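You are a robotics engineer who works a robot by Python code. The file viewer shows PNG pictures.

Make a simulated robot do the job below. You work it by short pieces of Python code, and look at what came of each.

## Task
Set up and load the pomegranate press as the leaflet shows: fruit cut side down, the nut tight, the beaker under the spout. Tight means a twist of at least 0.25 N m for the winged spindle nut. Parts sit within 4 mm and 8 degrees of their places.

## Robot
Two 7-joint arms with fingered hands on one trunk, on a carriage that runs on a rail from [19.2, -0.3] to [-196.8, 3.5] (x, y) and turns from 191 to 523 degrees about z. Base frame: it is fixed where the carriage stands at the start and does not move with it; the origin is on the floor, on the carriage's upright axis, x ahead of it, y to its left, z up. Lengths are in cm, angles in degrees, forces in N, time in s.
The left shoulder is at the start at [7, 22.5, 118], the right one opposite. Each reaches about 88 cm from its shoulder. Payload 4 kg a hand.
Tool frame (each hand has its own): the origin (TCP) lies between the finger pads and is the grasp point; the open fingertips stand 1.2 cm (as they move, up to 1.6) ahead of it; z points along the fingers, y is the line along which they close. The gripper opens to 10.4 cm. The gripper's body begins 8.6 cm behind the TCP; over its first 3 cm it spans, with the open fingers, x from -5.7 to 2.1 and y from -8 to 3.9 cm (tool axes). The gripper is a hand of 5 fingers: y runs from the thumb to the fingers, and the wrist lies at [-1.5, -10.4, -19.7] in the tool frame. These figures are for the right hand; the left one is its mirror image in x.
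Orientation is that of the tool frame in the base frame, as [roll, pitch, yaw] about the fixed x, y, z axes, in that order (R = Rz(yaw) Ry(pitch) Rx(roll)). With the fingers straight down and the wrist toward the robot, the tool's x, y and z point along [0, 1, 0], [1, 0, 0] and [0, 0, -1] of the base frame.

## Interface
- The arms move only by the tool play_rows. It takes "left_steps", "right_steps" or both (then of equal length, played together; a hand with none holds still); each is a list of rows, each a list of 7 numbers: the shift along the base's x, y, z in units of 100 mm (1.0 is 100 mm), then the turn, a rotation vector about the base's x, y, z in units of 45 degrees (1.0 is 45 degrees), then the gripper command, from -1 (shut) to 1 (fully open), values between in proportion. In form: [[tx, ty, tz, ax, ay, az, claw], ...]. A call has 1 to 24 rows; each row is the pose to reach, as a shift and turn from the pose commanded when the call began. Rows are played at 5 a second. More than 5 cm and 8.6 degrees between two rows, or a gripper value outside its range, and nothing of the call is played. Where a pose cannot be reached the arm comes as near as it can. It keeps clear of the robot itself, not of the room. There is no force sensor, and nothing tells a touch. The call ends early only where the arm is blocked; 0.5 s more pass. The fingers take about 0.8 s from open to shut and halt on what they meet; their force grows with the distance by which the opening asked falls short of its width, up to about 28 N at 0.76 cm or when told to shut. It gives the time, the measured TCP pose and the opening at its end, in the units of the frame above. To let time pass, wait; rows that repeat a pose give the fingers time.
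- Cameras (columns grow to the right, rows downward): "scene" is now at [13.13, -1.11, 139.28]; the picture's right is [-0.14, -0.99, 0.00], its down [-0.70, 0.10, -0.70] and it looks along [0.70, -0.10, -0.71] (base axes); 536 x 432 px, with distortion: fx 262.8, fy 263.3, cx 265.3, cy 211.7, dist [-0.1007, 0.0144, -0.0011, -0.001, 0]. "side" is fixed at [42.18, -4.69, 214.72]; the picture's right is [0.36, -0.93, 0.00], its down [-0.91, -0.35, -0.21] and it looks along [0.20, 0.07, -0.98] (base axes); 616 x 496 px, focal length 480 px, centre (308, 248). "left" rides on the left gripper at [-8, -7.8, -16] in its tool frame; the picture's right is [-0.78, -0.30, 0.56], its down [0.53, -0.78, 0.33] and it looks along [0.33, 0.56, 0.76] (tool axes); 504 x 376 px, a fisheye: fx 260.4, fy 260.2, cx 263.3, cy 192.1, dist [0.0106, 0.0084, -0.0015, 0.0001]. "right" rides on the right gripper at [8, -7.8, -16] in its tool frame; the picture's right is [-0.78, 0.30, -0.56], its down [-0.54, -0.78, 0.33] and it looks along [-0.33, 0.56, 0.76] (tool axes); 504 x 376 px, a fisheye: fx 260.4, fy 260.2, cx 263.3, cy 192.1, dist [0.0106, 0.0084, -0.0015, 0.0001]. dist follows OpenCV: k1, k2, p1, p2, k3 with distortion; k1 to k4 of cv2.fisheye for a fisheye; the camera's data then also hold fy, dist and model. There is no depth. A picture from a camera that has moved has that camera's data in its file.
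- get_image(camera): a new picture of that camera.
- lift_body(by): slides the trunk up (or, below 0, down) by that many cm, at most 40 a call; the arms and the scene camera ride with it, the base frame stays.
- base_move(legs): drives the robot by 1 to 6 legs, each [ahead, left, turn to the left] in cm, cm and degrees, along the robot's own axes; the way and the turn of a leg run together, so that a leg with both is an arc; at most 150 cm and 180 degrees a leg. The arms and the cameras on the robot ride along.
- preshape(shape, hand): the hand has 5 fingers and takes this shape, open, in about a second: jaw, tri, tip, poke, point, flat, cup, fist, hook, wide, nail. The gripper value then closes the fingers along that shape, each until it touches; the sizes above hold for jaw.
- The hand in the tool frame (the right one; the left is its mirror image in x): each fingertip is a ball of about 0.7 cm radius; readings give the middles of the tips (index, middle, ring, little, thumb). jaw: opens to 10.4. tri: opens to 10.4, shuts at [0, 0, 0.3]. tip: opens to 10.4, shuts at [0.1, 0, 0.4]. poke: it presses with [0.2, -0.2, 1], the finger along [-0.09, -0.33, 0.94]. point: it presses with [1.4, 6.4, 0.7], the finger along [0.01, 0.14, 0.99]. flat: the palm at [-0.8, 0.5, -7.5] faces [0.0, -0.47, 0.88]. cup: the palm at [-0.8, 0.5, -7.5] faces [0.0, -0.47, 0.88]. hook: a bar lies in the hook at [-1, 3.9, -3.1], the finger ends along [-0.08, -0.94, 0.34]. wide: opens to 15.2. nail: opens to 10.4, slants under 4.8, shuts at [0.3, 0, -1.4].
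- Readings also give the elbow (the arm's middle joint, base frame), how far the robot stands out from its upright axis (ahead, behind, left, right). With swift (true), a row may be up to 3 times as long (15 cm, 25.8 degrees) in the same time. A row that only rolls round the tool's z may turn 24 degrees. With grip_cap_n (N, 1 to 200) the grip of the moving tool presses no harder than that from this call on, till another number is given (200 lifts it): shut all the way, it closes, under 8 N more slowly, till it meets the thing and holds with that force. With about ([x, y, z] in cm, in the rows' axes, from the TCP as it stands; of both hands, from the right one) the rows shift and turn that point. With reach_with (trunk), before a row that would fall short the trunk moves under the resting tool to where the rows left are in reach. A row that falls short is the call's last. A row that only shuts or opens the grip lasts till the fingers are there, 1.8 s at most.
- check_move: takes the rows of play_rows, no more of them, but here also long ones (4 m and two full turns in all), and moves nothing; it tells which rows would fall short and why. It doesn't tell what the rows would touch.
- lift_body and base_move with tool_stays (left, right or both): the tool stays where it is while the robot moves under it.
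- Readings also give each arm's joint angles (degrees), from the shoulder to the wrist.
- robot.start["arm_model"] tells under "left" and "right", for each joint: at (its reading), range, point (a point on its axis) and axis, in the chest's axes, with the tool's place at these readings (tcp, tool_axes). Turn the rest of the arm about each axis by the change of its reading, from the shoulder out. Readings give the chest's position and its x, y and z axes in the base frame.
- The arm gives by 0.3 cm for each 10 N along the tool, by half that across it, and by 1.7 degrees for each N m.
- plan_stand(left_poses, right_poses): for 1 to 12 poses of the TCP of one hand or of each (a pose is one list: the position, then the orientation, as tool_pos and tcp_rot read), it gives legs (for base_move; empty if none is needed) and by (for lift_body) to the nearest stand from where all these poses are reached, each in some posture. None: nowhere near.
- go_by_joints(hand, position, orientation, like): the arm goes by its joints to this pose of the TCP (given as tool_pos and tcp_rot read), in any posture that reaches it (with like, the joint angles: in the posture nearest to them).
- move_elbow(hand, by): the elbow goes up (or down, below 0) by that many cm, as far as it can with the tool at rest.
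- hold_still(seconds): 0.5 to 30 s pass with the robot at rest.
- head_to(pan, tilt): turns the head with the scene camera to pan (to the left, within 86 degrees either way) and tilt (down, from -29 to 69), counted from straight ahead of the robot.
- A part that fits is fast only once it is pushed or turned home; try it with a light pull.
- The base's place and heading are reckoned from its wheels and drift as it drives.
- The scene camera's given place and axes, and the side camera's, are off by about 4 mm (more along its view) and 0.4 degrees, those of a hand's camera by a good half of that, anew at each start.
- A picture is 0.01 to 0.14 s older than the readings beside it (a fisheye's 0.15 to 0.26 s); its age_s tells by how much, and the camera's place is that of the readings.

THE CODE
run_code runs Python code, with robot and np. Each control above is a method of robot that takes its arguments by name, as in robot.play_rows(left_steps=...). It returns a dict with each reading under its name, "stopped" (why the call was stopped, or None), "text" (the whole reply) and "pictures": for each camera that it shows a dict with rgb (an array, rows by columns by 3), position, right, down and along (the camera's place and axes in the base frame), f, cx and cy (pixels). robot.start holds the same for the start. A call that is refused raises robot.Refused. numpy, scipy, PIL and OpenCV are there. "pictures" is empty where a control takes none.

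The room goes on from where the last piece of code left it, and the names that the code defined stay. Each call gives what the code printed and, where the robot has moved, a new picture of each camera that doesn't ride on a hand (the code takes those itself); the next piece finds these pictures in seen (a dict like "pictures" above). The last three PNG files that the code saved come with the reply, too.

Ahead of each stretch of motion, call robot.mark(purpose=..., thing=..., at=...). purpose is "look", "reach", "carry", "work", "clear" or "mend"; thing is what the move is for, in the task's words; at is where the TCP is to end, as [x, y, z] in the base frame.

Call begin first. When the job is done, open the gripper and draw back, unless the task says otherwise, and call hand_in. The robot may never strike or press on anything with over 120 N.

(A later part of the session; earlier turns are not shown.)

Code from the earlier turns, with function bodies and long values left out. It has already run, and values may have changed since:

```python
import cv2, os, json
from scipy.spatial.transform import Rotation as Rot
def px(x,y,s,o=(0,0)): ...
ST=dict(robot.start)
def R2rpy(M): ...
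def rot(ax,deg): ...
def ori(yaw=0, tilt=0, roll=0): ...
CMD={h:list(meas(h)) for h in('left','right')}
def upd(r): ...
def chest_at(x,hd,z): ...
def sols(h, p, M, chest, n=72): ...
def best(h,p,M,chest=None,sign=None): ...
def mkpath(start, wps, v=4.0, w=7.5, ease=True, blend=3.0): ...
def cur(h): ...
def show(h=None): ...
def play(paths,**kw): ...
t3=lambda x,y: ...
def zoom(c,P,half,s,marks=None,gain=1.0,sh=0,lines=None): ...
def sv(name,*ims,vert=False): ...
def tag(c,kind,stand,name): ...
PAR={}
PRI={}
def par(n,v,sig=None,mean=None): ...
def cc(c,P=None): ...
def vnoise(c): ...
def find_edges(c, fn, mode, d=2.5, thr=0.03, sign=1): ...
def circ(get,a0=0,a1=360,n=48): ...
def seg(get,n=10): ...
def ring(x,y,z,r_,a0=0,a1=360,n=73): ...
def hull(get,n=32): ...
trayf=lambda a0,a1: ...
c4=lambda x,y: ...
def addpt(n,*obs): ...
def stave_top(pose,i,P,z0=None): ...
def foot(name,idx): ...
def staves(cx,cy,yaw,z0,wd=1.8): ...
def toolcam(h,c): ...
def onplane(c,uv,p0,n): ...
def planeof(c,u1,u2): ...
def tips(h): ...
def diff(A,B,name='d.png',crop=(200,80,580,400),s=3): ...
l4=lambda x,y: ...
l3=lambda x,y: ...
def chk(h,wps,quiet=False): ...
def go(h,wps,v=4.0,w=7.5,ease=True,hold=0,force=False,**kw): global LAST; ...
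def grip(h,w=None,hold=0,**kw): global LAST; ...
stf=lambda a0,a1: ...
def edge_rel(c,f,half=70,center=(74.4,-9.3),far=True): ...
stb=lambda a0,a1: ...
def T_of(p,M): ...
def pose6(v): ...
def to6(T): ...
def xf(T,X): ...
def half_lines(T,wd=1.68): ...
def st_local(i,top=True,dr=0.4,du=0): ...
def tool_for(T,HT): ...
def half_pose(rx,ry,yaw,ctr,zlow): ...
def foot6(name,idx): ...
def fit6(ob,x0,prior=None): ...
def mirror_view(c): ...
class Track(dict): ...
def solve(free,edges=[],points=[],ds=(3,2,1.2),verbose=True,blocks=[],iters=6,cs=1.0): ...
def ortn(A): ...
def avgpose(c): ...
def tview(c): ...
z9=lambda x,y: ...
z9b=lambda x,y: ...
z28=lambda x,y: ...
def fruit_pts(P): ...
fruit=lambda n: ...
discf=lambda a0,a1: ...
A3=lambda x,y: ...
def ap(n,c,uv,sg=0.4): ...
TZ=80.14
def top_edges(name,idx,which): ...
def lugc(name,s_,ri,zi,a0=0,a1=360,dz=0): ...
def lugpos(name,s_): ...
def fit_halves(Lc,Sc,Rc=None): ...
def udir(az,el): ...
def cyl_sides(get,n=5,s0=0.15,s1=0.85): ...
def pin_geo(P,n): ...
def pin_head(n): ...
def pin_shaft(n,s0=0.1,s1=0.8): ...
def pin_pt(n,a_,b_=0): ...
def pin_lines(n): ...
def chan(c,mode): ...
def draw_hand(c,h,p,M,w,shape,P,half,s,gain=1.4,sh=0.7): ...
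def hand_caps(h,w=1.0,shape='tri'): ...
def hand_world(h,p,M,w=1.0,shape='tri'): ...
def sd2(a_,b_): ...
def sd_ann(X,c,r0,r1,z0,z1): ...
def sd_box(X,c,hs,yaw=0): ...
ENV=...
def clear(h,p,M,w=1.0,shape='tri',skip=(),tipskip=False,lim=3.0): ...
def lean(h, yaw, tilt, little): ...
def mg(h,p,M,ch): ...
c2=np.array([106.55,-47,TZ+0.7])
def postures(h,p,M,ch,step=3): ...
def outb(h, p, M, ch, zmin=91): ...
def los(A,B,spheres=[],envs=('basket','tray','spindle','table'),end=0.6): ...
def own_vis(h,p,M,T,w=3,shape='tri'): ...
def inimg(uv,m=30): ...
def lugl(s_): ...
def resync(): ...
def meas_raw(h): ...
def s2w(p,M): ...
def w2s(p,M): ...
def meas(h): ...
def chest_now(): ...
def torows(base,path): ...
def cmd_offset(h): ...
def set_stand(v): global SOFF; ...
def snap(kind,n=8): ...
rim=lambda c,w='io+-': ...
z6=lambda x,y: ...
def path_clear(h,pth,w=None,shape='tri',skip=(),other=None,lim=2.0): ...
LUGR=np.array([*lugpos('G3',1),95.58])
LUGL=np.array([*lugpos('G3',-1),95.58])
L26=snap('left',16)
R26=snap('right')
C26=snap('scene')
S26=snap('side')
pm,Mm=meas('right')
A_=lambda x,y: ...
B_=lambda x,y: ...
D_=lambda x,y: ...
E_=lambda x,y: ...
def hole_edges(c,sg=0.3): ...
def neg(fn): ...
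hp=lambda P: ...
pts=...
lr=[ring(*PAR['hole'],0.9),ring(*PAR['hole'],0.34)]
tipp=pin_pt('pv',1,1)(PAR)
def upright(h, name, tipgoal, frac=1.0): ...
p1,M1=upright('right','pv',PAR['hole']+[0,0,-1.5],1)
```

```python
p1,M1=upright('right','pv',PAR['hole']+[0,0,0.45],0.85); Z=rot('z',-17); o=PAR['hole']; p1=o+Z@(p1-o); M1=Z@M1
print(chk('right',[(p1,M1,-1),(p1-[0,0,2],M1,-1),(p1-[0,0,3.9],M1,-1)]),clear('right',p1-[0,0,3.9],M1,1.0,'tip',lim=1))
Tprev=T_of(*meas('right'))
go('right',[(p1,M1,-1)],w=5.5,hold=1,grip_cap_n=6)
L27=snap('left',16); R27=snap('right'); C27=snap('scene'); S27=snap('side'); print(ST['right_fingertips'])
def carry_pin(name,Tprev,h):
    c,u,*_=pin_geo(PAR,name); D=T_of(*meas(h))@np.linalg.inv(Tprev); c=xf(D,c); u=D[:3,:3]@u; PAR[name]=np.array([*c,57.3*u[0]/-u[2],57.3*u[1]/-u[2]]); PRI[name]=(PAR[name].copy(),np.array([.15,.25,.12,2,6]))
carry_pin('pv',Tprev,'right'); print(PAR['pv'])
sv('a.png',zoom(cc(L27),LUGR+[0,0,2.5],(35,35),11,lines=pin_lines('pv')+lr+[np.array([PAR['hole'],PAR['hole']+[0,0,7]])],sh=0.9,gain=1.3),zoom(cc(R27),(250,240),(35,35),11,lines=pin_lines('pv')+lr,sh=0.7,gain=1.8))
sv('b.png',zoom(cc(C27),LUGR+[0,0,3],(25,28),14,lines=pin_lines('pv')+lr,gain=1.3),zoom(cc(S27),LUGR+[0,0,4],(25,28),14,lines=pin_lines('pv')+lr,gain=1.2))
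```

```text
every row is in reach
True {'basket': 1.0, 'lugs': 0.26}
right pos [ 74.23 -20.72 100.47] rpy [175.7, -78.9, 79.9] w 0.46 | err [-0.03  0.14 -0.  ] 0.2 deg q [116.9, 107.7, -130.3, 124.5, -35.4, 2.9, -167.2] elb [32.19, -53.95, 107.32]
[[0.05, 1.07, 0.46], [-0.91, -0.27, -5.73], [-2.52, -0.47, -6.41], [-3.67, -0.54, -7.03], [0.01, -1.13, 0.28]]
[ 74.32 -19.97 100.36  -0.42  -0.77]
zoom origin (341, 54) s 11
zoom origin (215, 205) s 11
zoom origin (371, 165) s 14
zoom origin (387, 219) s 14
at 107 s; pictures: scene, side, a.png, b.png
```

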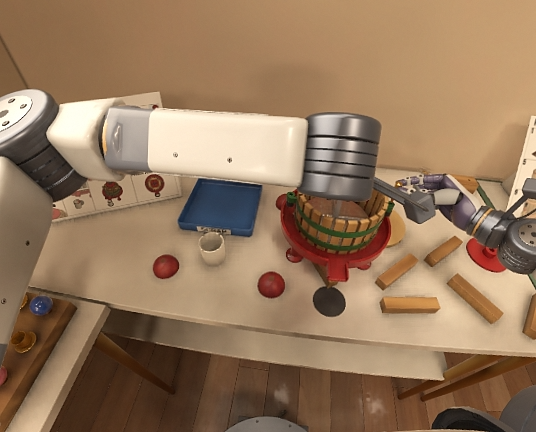

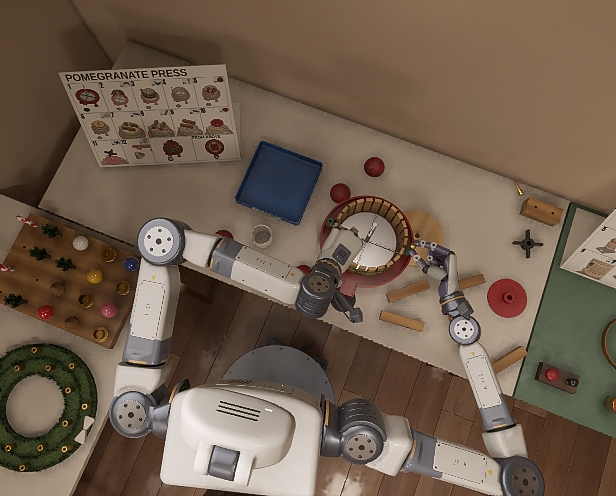

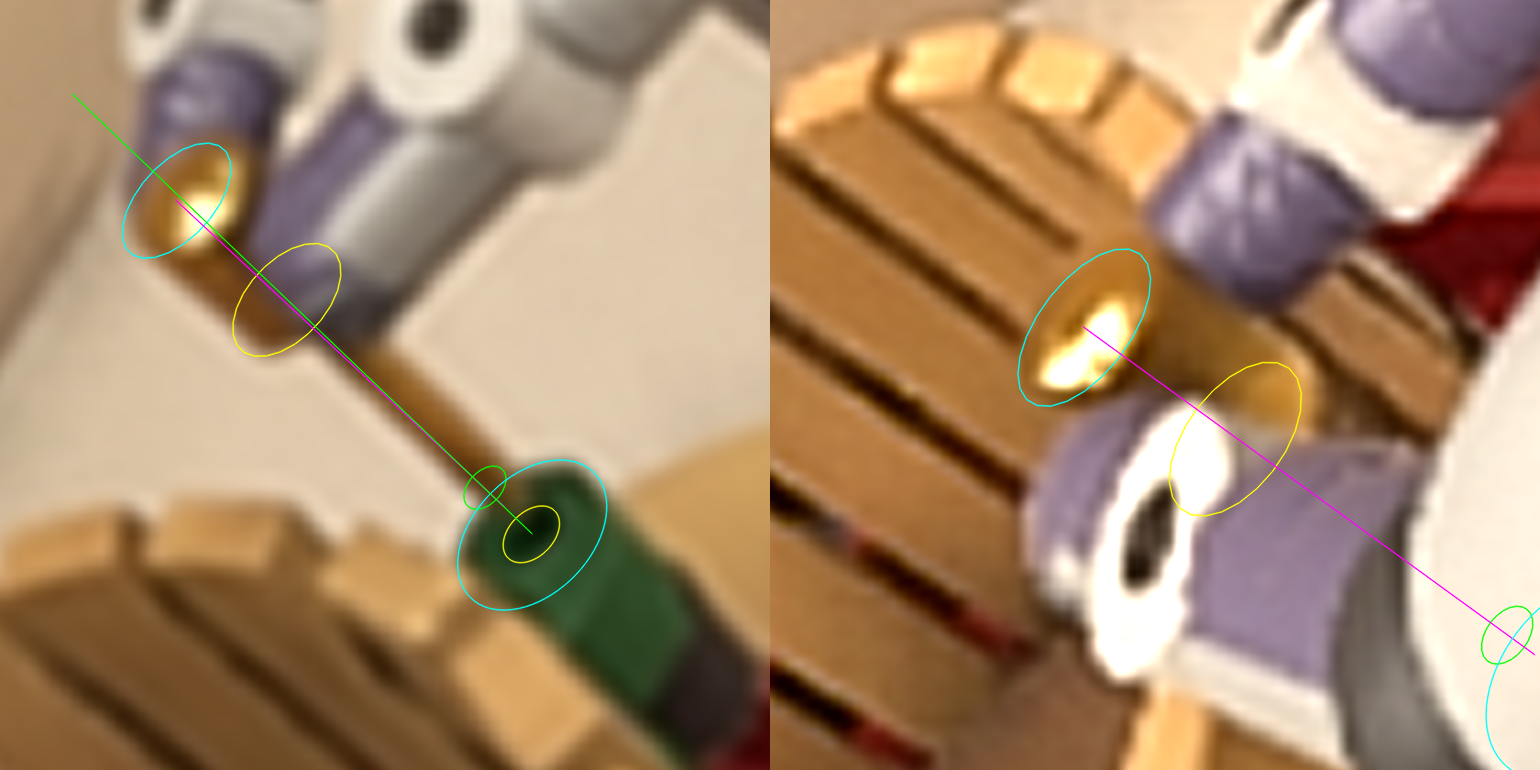

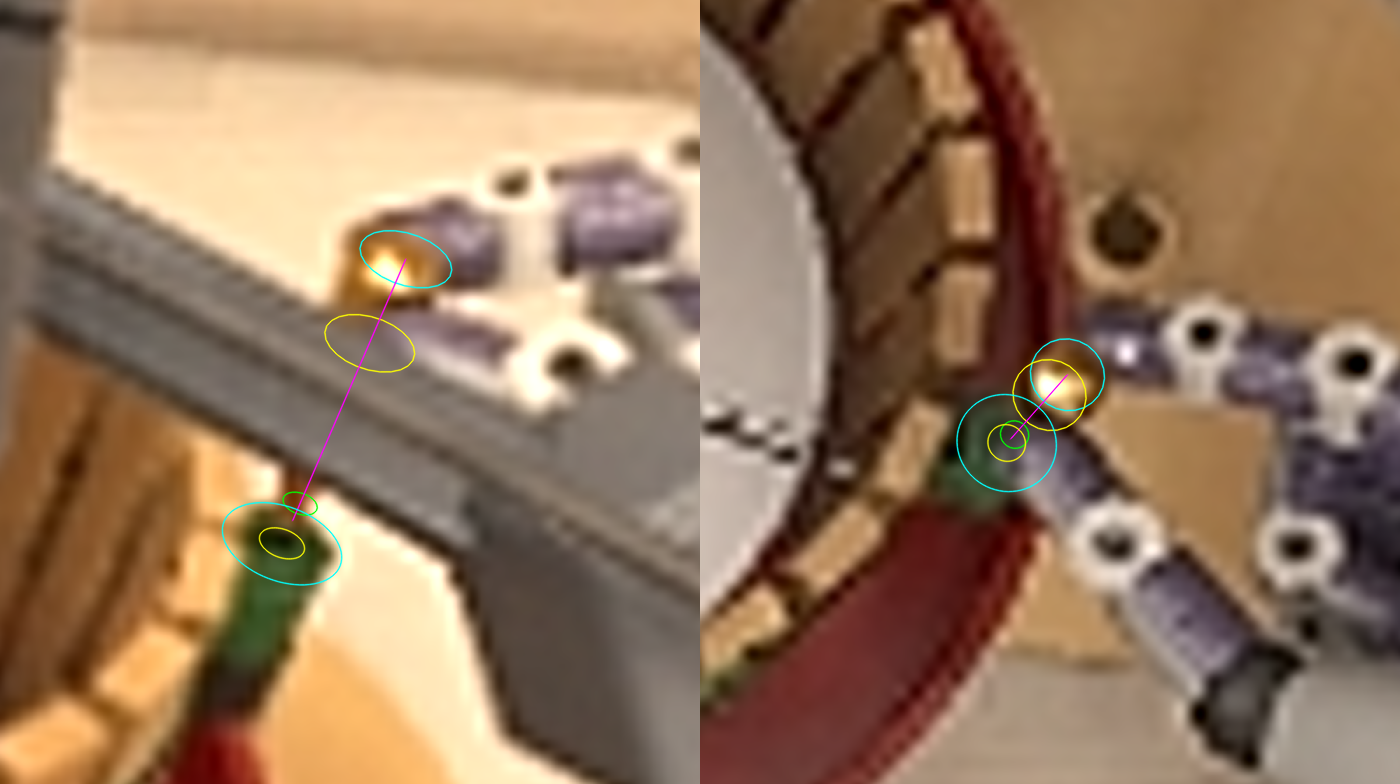

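```python
A_=lambda x,y:px(x,y,11,(341,54)); B_=lambda x,y:px(x-770,y,11,(215,205)); D_=lambda x,y:px(x,y,14,(371,165)); E_=lambda x,y:px(x-700,y,14,(387,219))
PRI['hole']=(PAR['hole'].copy(),np.array([.07,.05,.07]))
pts=[(L27,pin_pt('pv',-1),A_(192,200),0.8),(R27,pin_pt('pv',-1),B_(1092,330),0.8),(C27,pin_pt('pv',-1),D_(393,260),0.5),(S27,pin_pt('pv',-1),E_(1062,377),0.4),(L27,hp,A_(535,529),0.3),(C27,hp,D_(281,541),0.3)]
solve(['pv','hole']+['v_'+c['name'] for c in(L27,R27,C27)],[(L27,pin_shaft('pv',0.35,0.7),'nb',0.25)],pts,ds=(2.5,1.5))
off=pin_pt('pv',1,1)(PAR)-PAR['hole']; print('tip-hole',off)
if np.hypot(*off[:2])<0.3:
    robot.mark(purpose='work',thing='pin',at=[float(x) for x in LUGR+[0,0,1]])
    p,M,g=cur('right'); q=p-[off[0],off[1],0]
    go('right',[(q-[0,0,0.25],M,-1,0.3),(q-[0,0,off[2]+1.3],M,-1,0.45)],hold=1)
    L28=snap('left',10); R28=snap('right')
    sv('a.png',zoom(cc(L28),LUGR+[0,0,1.5],(35,35),11,lines=lr+[np.array([PAR['hole'],PAR['hole']+[0,0,7]])],sh=0.9,gain=1.3),zoom(cc(R28),(250,240),(35,35),11,sh=0.7,gain=1.8))
```

```text
pv [ 74.29 -20.   100.3   -0.26  -1.69] +- [0.07 0.04 0.06 1.93 1.06]
hole [ 74.32 -20.07  95.6 ] +- [0.06 0.04 0.05]
edges Le75:14/0.01
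points Le75:0.5 Ri76:0.2 Sc77:0.7 Si78:0.3 Le75:0.0 Sc77:0.0
tip-hole [-0.05 -0.05  0.43]
right pos [ 74.4  -20.87  98.61] rpy [175.8, -78.8, 79.9] w 0.75 | err [ 0.09 -0.07 -0.13] 0.2 deg q [126.5, 109.6, -140.0, 123.2, -50.3, 4.3, -155.5] elb [31.8, -53.46, 104.88]
zoom origin (346, 59) s 11
zoom origin (215, 205) s 11
at 108 s; pictures: scene, side, a.png
```

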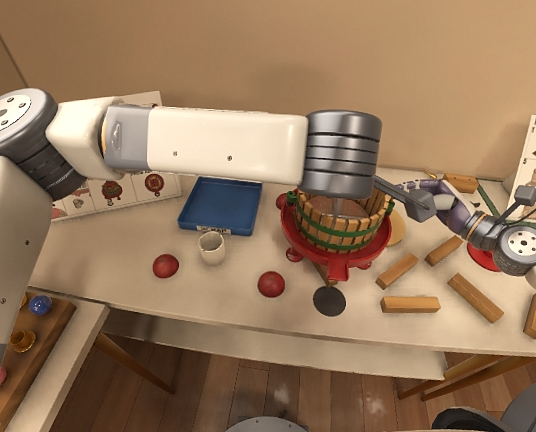

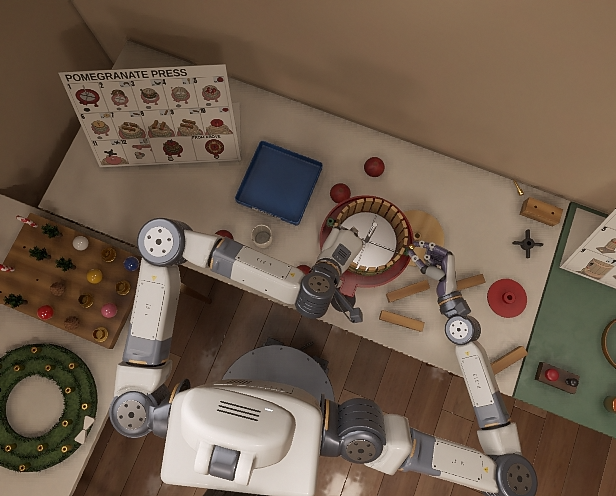

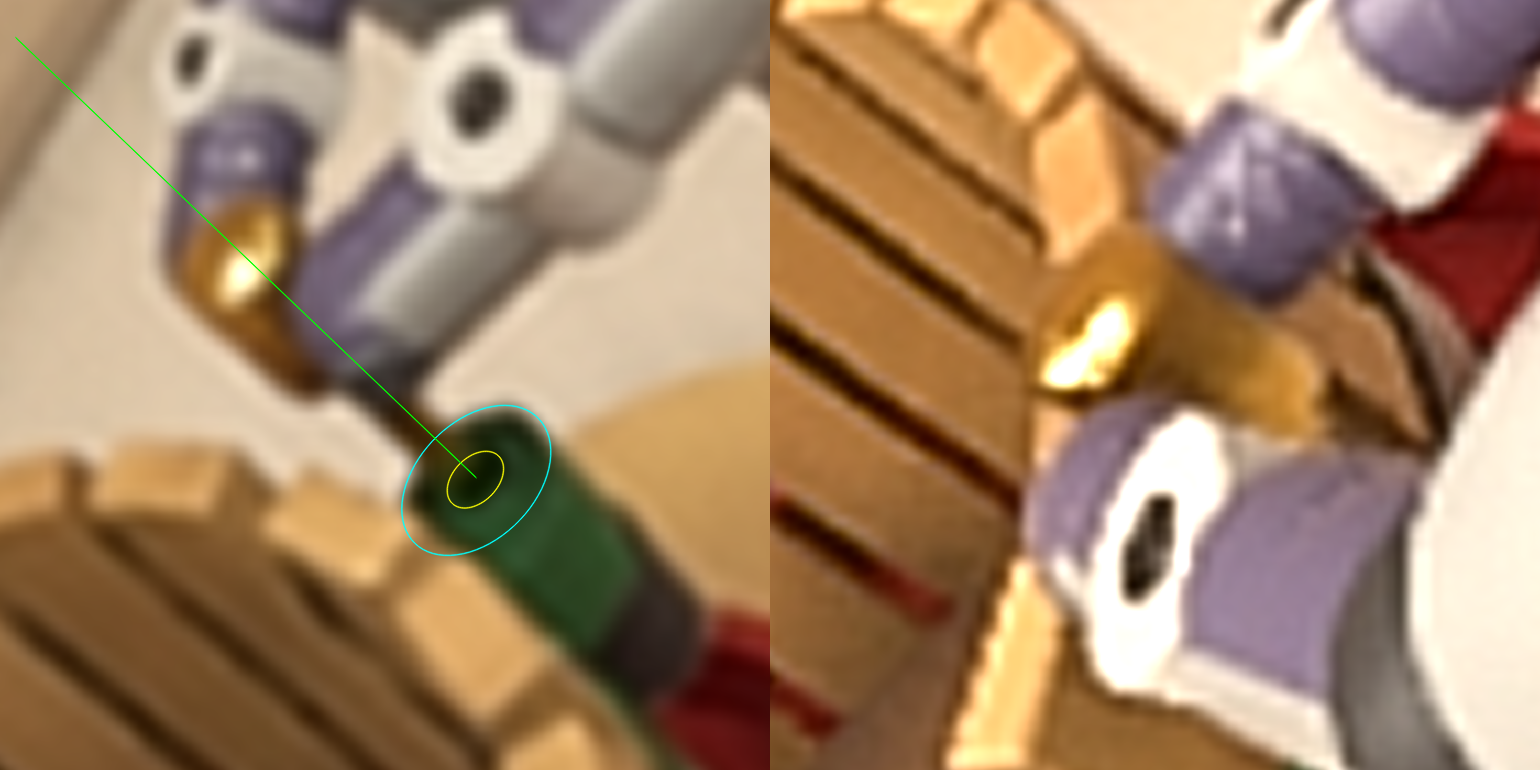

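```python
p,M,g=cur('right')
go('right',[(p-[0.03,-0.03,2.3],M,-1,0.45)],hold=1); print(ST['right_fingertips'])
L29=snap('left',10); R29=snap('right'); C29=snap('scene')
par('pvS',[*(PAR['hole']+[0,0,0.775]),0,0])
sv('a.png',zoom(cc(L29),LUGR+[0,0,0.5],(35,35),11,lines=pin_lines('pvS'),sh=0.9,gain=1.3),zoom(cc(R29),(250,240),(35,35),11,lines=pin_lines('pvS'),sh=0.7,gain=1.8))
```

```text
right pos [ 74.18 -20.88  96.57] rpy [175.7, -78.9, 79.9] w 0.75 | err [-0.1  -0.11  0.13] 0.2 deg q [131.5, 111.8, -146.8, 121.9, -40.3, 4.9, -169.1] elb [31.64, -53.28, 103.24]
[[0.12, 1.16, 0.35], [-0.87, -0.27, -5.46], [-2.52, -0.66, -6.23], [-3.59, -0.73, -6.65], [0.18, -1.16, 0.21]]
zoom origin (351, 65) s 11
zoom origin (215, 205) s 11
at 110 s; pictures: scene, side, a.png
```

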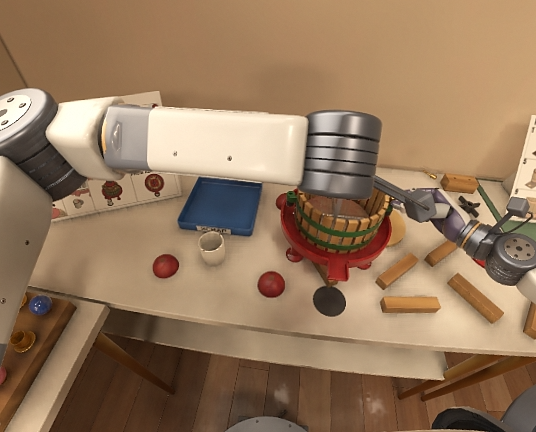

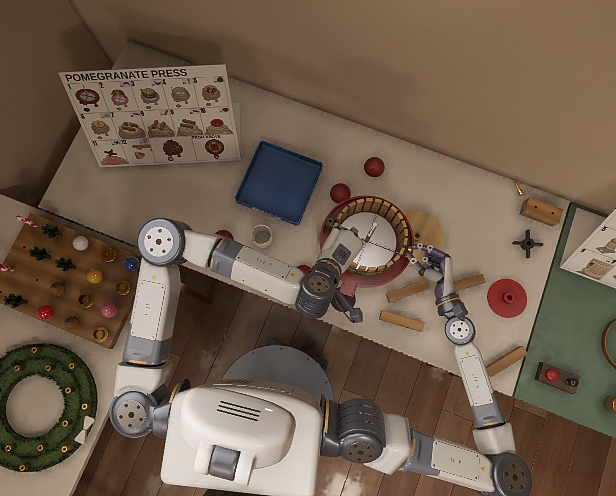

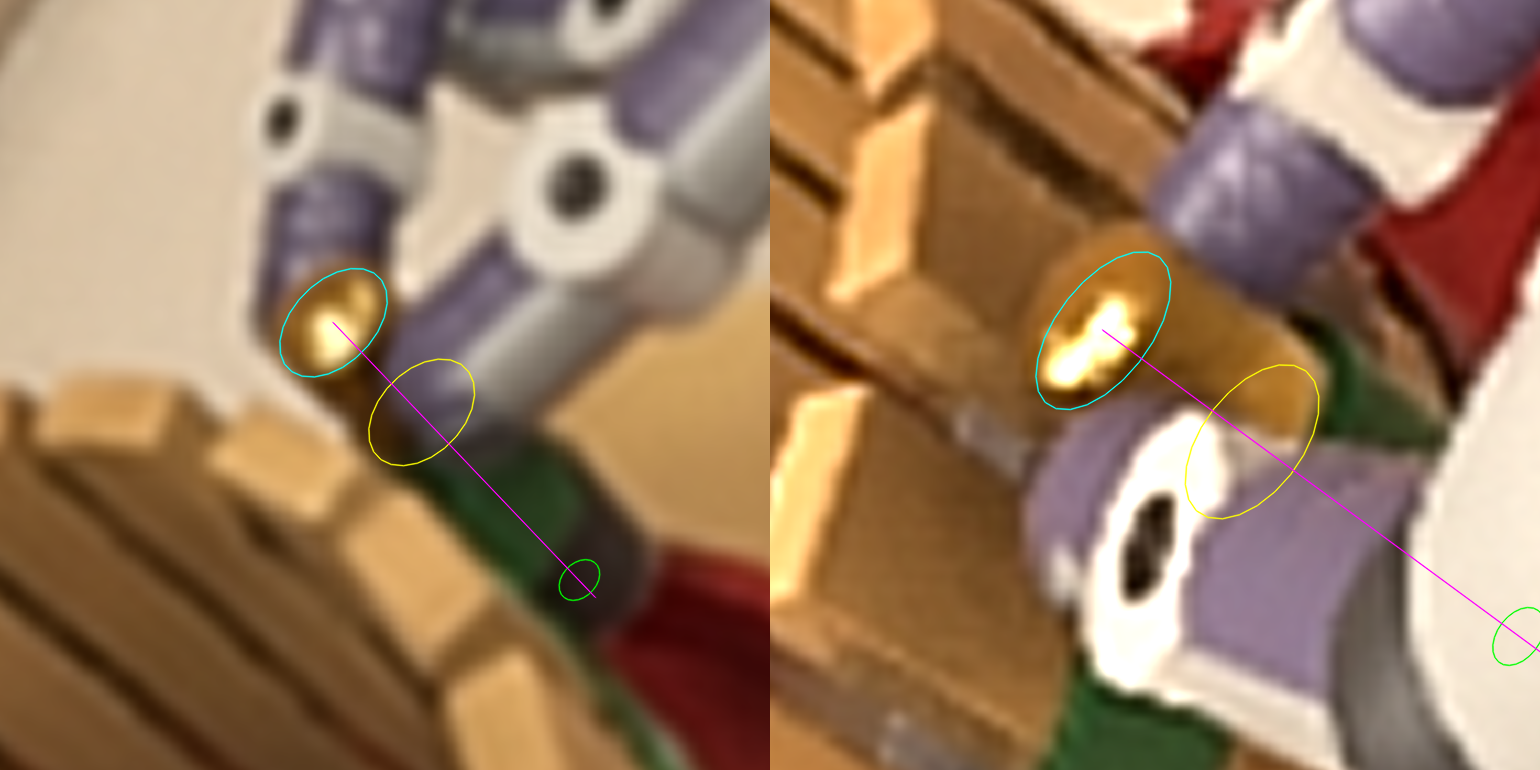

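```python
for hd in(28,32,36):
    ch=chest_at(18.6,hd,112); print('heading',hd)
    print('  pick',outb('right',c2+[0,0,0.8],ori(-52,14,4),ch))
    for yw in(-30,-15,0,15): print('  drop',yw,outb('right',np.array([58.5,12,81.6]),ori(yw,14,4),ch),best('right',np.array([58.5,12,81.6]),ori(yw,14,4),ch))
ENV['beaker']=lambda X:sd_ann(X,(66.6,18.1),0,3.1,TZ,87.2)
for n in('fA','fB','fC','fD'): ENV[n]=(lambda X,n=n:np.linalg.norm(X-[*PAR[n],TZ+0.2],axis=1)-2.9)
ENV['spout']=lambda X:sd_box(X,[61,-9.2,89],[2,2.2,1.2])
for hd in(0,-10):
    ch=chest_at(18.6,hd,112); print('heading',hd)
    for yw in(-30,-15,0):
      for al in(20,32):
        M=lean('left',yw,0,-al); p=np.array([58.5,12,81.2]); print('  L pick',yw,al,outb('left',p,M,ch),clear('left',p,M,2.4,'tip',tipskip=True))
    for ln_ in(52,64):
      for yw in(0,12): print('  L lug',ln_,yw,outb('left',LUGL+[0,0,1],lean('left',yw,0,ln_),ch))
```

```text
heading 28
  pick (29, [80, 60, -112, 31, -119, 43, -99], [65, -33, 108])
  drop -30 (7, [98, 1, -123, 118, -106, 108, -3], [65, 0, 116]) (np.float64(16.0), array([ 105.,   -4., -129.,  118., -101.,   99.,   -1.]), array([ 63.,   2., 119.]))
  drop -15 (5, [95, 6, -123, 125, -121, 110, -13], [66, -3, 114]) (np.float64(16.2), array([ 106.,   -2., -131.,  125., -114.,   97.,   -7.]), array([ 63.,   1., 120.]))
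  drop 0 (9, [96, 10, -126, 132, -135, 105, -23], [67, -5, 115]) (np.float64(12.2), array([ 107.,    2., -134.,  132., -128.,   95.,  -13.]), array([ 64.,  -1., 120.]))
  drop 15 (6, [98, 16, -131, 137, -149, 98, -33], [68, -8, 115]) (np.float64(6.9), array([ -13.,  -11.,  -31.,  137.,  140.,   81., -156.]), array([ 27., -13.,  79.]))
heading 32
  pick (34, [79, 67, -109, 36, -123, 43, -97], [65, -34, 108])
  drop -30 (4, [96, 6, -122, 120, -107, 111, -1], [66, 1, 114]) (np.float64(16.2), array([ 106.,   -1., -131.,  120., -100.,   98.,    2.]), array([ 63.,   4., 120.]))
  drop -15 (5, [96, 9, -125, 128, -120, 109, -9], [67, -1, 115]) (np.float64(14.1), array([ 107.,    1., -133.,  128., -112.,   97.,   -3.]), array([ 64.,   3., 120.]))
  drop 0 (8, [97, 13, -128, 134, -134, 106, -19], [68, -3, 115]) (np.float64(9.6), array([ -12.,  -13.,  -34.,  134.,  124.,   88., -141.]), array([ 27., -11.,  80.]))
  drop 15 (4, [99, 18, -133, 140, -149, 100, -30], [69, -6, 116]) (np.float64(4.4), array([ -14.,   -9.,  -29.,  140.,  140.,   82., -154.]), array([ 27., -14.,  79.]))
heading 36
  pick (37, [75, 74, -104, 39, -125, 43, -96], [65, -34, 109])
  drop -30 (5, [97, 9, -124, 123, -105, 110, 3], [67, 2, 115]) (np.float64(14.1), array([ 104.,    4., -130.,  123., -100.,  101.,    5.]), array([ 65.,   4., 119.]))
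  drop -15 (5, [97, 12, -127, 130, -118, 109, -5], [68, 1, 115]) (np.float64(13.6), array([ 104.,    6., -132.,  130., -113.,  101.,   -1.]), array([ 66.,   3., 119.]))
  drop 0 (7, [98, 15, -130, 137, -133, 107, -15], [69, -1, 115]) (np.float64(7.1), array([ -13.,  -11.,  -32.,  137.,  124.,   89., -140.]), array([ 28., -12.,  79.]))
  drop 15 (1, [99, 21, -136, 142, -149, 102, -26], [70, -4, 116]) (np.float64(1.9), array([ -16.,   -7.,  -27.,  142.,  139.,   83., -152.]), array([ 28., -15.,  79.]))
heading 0
  L pick -30 20 (3, [38, 41, -66, 141, 13, -97, 39], [43, 43, 91]) {'table': 1.52, 'fC': 2.34}
  L pick -30 32 (4, [47, 36, -82, 139, 4, -107, 42], [47, 41, 93]) {'table': 1.3, 'fC': 1.77}
  L pick -15 20 (6, [51, 37, -80, 138, 16, -108, 61], [48, 41, 94]) {'table': 1.52, 'fC': 2.94}
  L pick -15 32 (9, [92, 20, -122, 134, 38, -104, 95], [58, 32, 112]) {'table': 1.3, 'fC': 2.28}
  L pick 0 20 (10, [88, 27, -114, 134, 42, -103, 104], [57, 36, 110]) {'table': 1.52}
  L pick 0 32 (9, [95, 14, -123, 128, 52, -105, 108], [59, 29, 114]) {'table': 1.3, 'fC': 2.95}
  L lug 52 0 (29, [43, 33, -38, 115, 51, -62, 73], [47, 40, 92])
  L lug 52 12 (23, [45, 34, -44, 121, 34, -66, 93], [47, 40, 92])
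  L lug 64 0 (30, [41, 38, -42, 114, 55, -44, 77], [45, 42, 92])
  L lug 64 12 (23, [42, 40, -48, 121, 31, -48, 104], [45, 43, 93])
heading -10
  L pick -30 20 None {'table': 1.52, 'fC': 2.34}
  L pick -30 32 None {'table': 1.3, 'fC': 1.77}
  L pick -15 20 None {'table': 1.52, 'fC': 2.94}
  L pick -15 32 (3, [90, 30, -124, 141, 36, -109, 100], [62, 31, 111]) {'table': 1.3, 'fC': 2.28}
  L pick 0 20 (3, [80, 40, -109, 141, 37, -111, 105], [59, 36, 107]) {'table': 1.52}
  L pick 0 32 (9, [98, 22, -128, 135, 55, -106, 117], [63, 26, 115]) {'table': 1.3, 'fC': 2.95}
  L lug 52 0 (21, [33, 45, -28, 123, 51, -61, 78], [48, 41, 92])
  L lug 52 12 (15, [33, 42, -30, 129, 34, -69, 94], [48, 40, 91])
  L lug 64 0 (22, [26, 47, -25, 122, 54, -46, 79], [45, 43, 91])
  L lug 64 12 (15, [27, 48, -31, 129, 30, -51, 104], [46, 43, 92])
at 110 s; pictures: none, as the robot has not moved
```

```python
import inspect
show()
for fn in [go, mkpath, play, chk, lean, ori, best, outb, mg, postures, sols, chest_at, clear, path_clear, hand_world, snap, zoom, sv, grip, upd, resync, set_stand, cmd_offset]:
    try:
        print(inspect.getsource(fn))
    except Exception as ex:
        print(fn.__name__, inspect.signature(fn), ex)
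```

```text
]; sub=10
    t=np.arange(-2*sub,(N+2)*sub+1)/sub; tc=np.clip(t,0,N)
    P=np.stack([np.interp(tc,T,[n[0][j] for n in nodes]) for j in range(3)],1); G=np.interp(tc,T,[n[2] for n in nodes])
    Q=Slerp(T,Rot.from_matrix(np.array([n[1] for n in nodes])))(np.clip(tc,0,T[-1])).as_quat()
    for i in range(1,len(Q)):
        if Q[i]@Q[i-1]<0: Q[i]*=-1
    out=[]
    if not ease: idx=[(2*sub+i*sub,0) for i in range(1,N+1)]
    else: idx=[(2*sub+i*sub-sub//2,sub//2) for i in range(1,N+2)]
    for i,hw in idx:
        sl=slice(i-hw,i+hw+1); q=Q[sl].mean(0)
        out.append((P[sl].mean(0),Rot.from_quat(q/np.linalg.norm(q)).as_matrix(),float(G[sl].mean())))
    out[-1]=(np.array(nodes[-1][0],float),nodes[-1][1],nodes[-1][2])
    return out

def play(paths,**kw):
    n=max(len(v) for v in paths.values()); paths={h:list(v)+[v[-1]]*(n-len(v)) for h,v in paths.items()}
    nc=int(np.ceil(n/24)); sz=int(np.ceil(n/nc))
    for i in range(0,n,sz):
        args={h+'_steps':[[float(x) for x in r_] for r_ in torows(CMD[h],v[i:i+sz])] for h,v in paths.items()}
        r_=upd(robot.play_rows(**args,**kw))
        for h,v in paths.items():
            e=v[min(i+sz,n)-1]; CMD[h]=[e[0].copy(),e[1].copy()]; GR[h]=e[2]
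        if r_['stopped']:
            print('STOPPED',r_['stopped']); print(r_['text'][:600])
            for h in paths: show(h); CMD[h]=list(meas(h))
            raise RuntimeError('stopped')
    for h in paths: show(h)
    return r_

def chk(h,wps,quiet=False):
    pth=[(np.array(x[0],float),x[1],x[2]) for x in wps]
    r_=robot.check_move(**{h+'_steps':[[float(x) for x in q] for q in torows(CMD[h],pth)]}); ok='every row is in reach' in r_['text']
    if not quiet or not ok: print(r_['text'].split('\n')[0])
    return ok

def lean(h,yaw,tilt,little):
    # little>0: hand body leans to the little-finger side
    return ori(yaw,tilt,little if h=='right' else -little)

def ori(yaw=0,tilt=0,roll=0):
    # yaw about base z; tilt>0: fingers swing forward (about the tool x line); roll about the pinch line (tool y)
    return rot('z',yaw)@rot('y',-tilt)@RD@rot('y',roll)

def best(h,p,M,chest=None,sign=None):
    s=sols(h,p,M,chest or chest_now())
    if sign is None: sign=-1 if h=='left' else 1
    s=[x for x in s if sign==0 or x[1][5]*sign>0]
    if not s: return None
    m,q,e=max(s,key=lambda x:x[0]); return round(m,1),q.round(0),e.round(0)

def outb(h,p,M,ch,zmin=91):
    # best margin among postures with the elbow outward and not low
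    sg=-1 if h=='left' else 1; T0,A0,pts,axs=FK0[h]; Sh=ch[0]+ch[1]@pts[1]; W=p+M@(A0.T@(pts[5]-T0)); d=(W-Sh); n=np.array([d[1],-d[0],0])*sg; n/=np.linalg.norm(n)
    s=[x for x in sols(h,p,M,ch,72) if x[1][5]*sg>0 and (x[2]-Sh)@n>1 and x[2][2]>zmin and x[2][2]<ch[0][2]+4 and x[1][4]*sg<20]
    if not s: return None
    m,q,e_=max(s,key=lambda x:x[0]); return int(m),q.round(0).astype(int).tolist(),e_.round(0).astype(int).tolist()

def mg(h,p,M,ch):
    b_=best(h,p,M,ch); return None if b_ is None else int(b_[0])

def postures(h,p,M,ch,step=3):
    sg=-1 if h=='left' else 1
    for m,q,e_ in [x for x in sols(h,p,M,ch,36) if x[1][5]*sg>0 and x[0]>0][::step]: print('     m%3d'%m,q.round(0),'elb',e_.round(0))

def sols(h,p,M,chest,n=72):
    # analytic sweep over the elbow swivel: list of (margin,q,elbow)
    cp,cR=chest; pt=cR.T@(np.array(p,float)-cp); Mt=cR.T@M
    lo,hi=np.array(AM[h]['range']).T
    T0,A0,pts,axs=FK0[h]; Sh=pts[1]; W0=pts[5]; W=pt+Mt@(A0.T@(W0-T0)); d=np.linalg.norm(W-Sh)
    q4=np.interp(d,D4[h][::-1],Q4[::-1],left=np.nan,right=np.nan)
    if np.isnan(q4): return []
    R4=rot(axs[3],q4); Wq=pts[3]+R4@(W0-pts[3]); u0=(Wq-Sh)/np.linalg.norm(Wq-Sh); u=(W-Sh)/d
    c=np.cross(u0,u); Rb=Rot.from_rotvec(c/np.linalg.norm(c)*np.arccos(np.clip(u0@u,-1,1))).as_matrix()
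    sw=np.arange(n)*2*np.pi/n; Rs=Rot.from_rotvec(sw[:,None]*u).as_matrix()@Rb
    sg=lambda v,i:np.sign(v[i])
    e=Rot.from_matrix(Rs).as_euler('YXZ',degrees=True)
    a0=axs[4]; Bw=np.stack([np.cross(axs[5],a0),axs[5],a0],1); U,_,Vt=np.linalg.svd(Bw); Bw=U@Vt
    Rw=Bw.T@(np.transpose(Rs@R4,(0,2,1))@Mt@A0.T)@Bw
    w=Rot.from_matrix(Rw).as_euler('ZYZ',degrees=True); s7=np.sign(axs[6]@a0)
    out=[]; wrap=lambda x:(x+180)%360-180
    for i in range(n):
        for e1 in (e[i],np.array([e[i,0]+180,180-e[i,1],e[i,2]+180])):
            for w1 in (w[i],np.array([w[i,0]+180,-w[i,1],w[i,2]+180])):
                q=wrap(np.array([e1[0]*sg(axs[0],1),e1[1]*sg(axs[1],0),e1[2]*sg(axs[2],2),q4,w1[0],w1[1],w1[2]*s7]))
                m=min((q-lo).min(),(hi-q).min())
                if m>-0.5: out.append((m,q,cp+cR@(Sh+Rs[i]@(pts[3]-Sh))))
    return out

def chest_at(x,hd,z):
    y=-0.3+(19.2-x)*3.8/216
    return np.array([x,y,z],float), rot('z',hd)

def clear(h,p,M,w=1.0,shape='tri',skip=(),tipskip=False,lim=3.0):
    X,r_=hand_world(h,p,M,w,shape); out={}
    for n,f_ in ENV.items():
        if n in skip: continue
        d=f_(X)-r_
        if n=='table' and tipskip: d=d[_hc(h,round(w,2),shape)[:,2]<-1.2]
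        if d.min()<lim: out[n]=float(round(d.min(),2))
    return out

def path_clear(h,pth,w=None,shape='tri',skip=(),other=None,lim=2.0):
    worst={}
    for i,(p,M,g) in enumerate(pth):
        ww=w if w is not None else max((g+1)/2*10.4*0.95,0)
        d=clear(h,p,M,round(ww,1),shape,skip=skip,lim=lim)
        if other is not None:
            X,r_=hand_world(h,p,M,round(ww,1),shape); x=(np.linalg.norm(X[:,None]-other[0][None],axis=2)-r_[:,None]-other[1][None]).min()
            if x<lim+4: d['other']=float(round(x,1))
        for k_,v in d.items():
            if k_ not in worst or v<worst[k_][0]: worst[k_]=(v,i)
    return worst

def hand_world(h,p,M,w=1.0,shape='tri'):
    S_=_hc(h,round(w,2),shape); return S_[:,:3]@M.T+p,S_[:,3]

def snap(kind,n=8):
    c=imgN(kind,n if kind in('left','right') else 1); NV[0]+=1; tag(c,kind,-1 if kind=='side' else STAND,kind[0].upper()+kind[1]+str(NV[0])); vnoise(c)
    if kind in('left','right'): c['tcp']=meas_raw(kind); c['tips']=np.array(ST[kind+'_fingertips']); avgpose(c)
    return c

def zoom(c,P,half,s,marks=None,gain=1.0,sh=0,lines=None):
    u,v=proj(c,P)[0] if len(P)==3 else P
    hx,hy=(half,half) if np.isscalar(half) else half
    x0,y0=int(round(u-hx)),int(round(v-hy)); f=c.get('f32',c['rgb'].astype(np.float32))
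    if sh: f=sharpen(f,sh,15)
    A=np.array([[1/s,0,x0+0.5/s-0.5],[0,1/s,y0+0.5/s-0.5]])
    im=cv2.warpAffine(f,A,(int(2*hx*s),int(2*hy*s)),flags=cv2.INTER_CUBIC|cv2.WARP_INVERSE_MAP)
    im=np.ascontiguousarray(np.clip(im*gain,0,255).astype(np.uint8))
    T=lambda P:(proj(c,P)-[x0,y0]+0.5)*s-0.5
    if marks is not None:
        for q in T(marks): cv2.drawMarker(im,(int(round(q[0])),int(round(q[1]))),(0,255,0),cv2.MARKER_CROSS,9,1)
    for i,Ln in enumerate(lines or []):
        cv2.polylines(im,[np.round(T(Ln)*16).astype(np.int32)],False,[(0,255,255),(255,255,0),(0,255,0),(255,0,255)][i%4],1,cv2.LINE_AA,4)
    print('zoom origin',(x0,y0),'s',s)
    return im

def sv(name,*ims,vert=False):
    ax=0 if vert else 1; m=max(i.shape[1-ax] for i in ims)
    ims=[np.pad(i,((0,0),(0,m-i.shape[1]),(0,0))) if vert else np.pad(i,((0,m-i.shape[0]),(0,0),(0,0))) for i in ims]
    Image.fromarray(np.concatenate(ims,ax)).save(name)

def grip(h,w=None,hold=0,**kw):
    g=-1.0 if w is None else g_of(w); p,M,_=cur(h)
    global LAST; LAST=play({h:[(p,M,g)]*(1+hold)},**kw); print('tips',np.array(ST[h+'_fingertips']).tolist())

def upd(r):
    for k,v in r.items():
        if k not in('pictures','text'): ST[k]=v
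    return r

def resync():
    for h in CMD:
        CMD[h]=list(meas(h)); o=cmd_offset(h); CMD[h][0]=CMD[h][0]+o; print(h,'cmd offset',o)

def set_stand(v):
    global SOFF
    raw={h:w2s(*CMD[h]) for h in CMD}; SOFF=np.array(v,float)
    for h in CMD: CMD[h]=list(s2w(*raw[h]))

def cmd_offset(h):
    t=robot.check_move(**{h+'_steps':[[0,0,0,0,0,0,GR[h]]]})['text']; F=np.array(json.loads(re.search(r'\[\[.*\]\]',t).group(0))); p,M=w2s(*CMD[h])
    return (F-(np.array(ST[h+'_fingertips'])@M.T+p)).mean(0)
at 110 s; pictures: none, as the robot has not moved
```

```python
show()
sc=snap('scene'); sd=snap('side'); lc=snap('left')
sv('a.png',cv2.resize(sc['rgb'],None,fx=2,fy=2,interpolation=cv2.INTER_CUBIC))
sv('b.png',zoom(sd,[80,-12,85],(190,190),3))
sv('c.png',cv2.resize(lc['rgb'],None,fx=2,fy=2,interpolation=cv2.INTER_CUBIC))
```

```text
left pos [ 68.11  -3.82 103.92] rpy [164.5, -16.4, 72.4] w 0.9 | err [0.11 0.18 0.02] 0.1 deg q [101.7, 0.0, -85.7, 107.1, 48.3, -88.4, 67.7] elb [52.33, 29.6, 119.21]
right pos [ 74.18 -20.88  96.57] rpy [175.7, -78.9, 79.9] w 0.75 | err [-0.1  -0.11  0.13] 0.2 deg q [131.5, 111.8, -146.8, 121.9, -40.3, 4.9, -169.1] elb [31.64, -53.28, 103.24]
zoom origin (191, 41) s 3
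at 110 s; pictures: a.png, b.png, c.png
```

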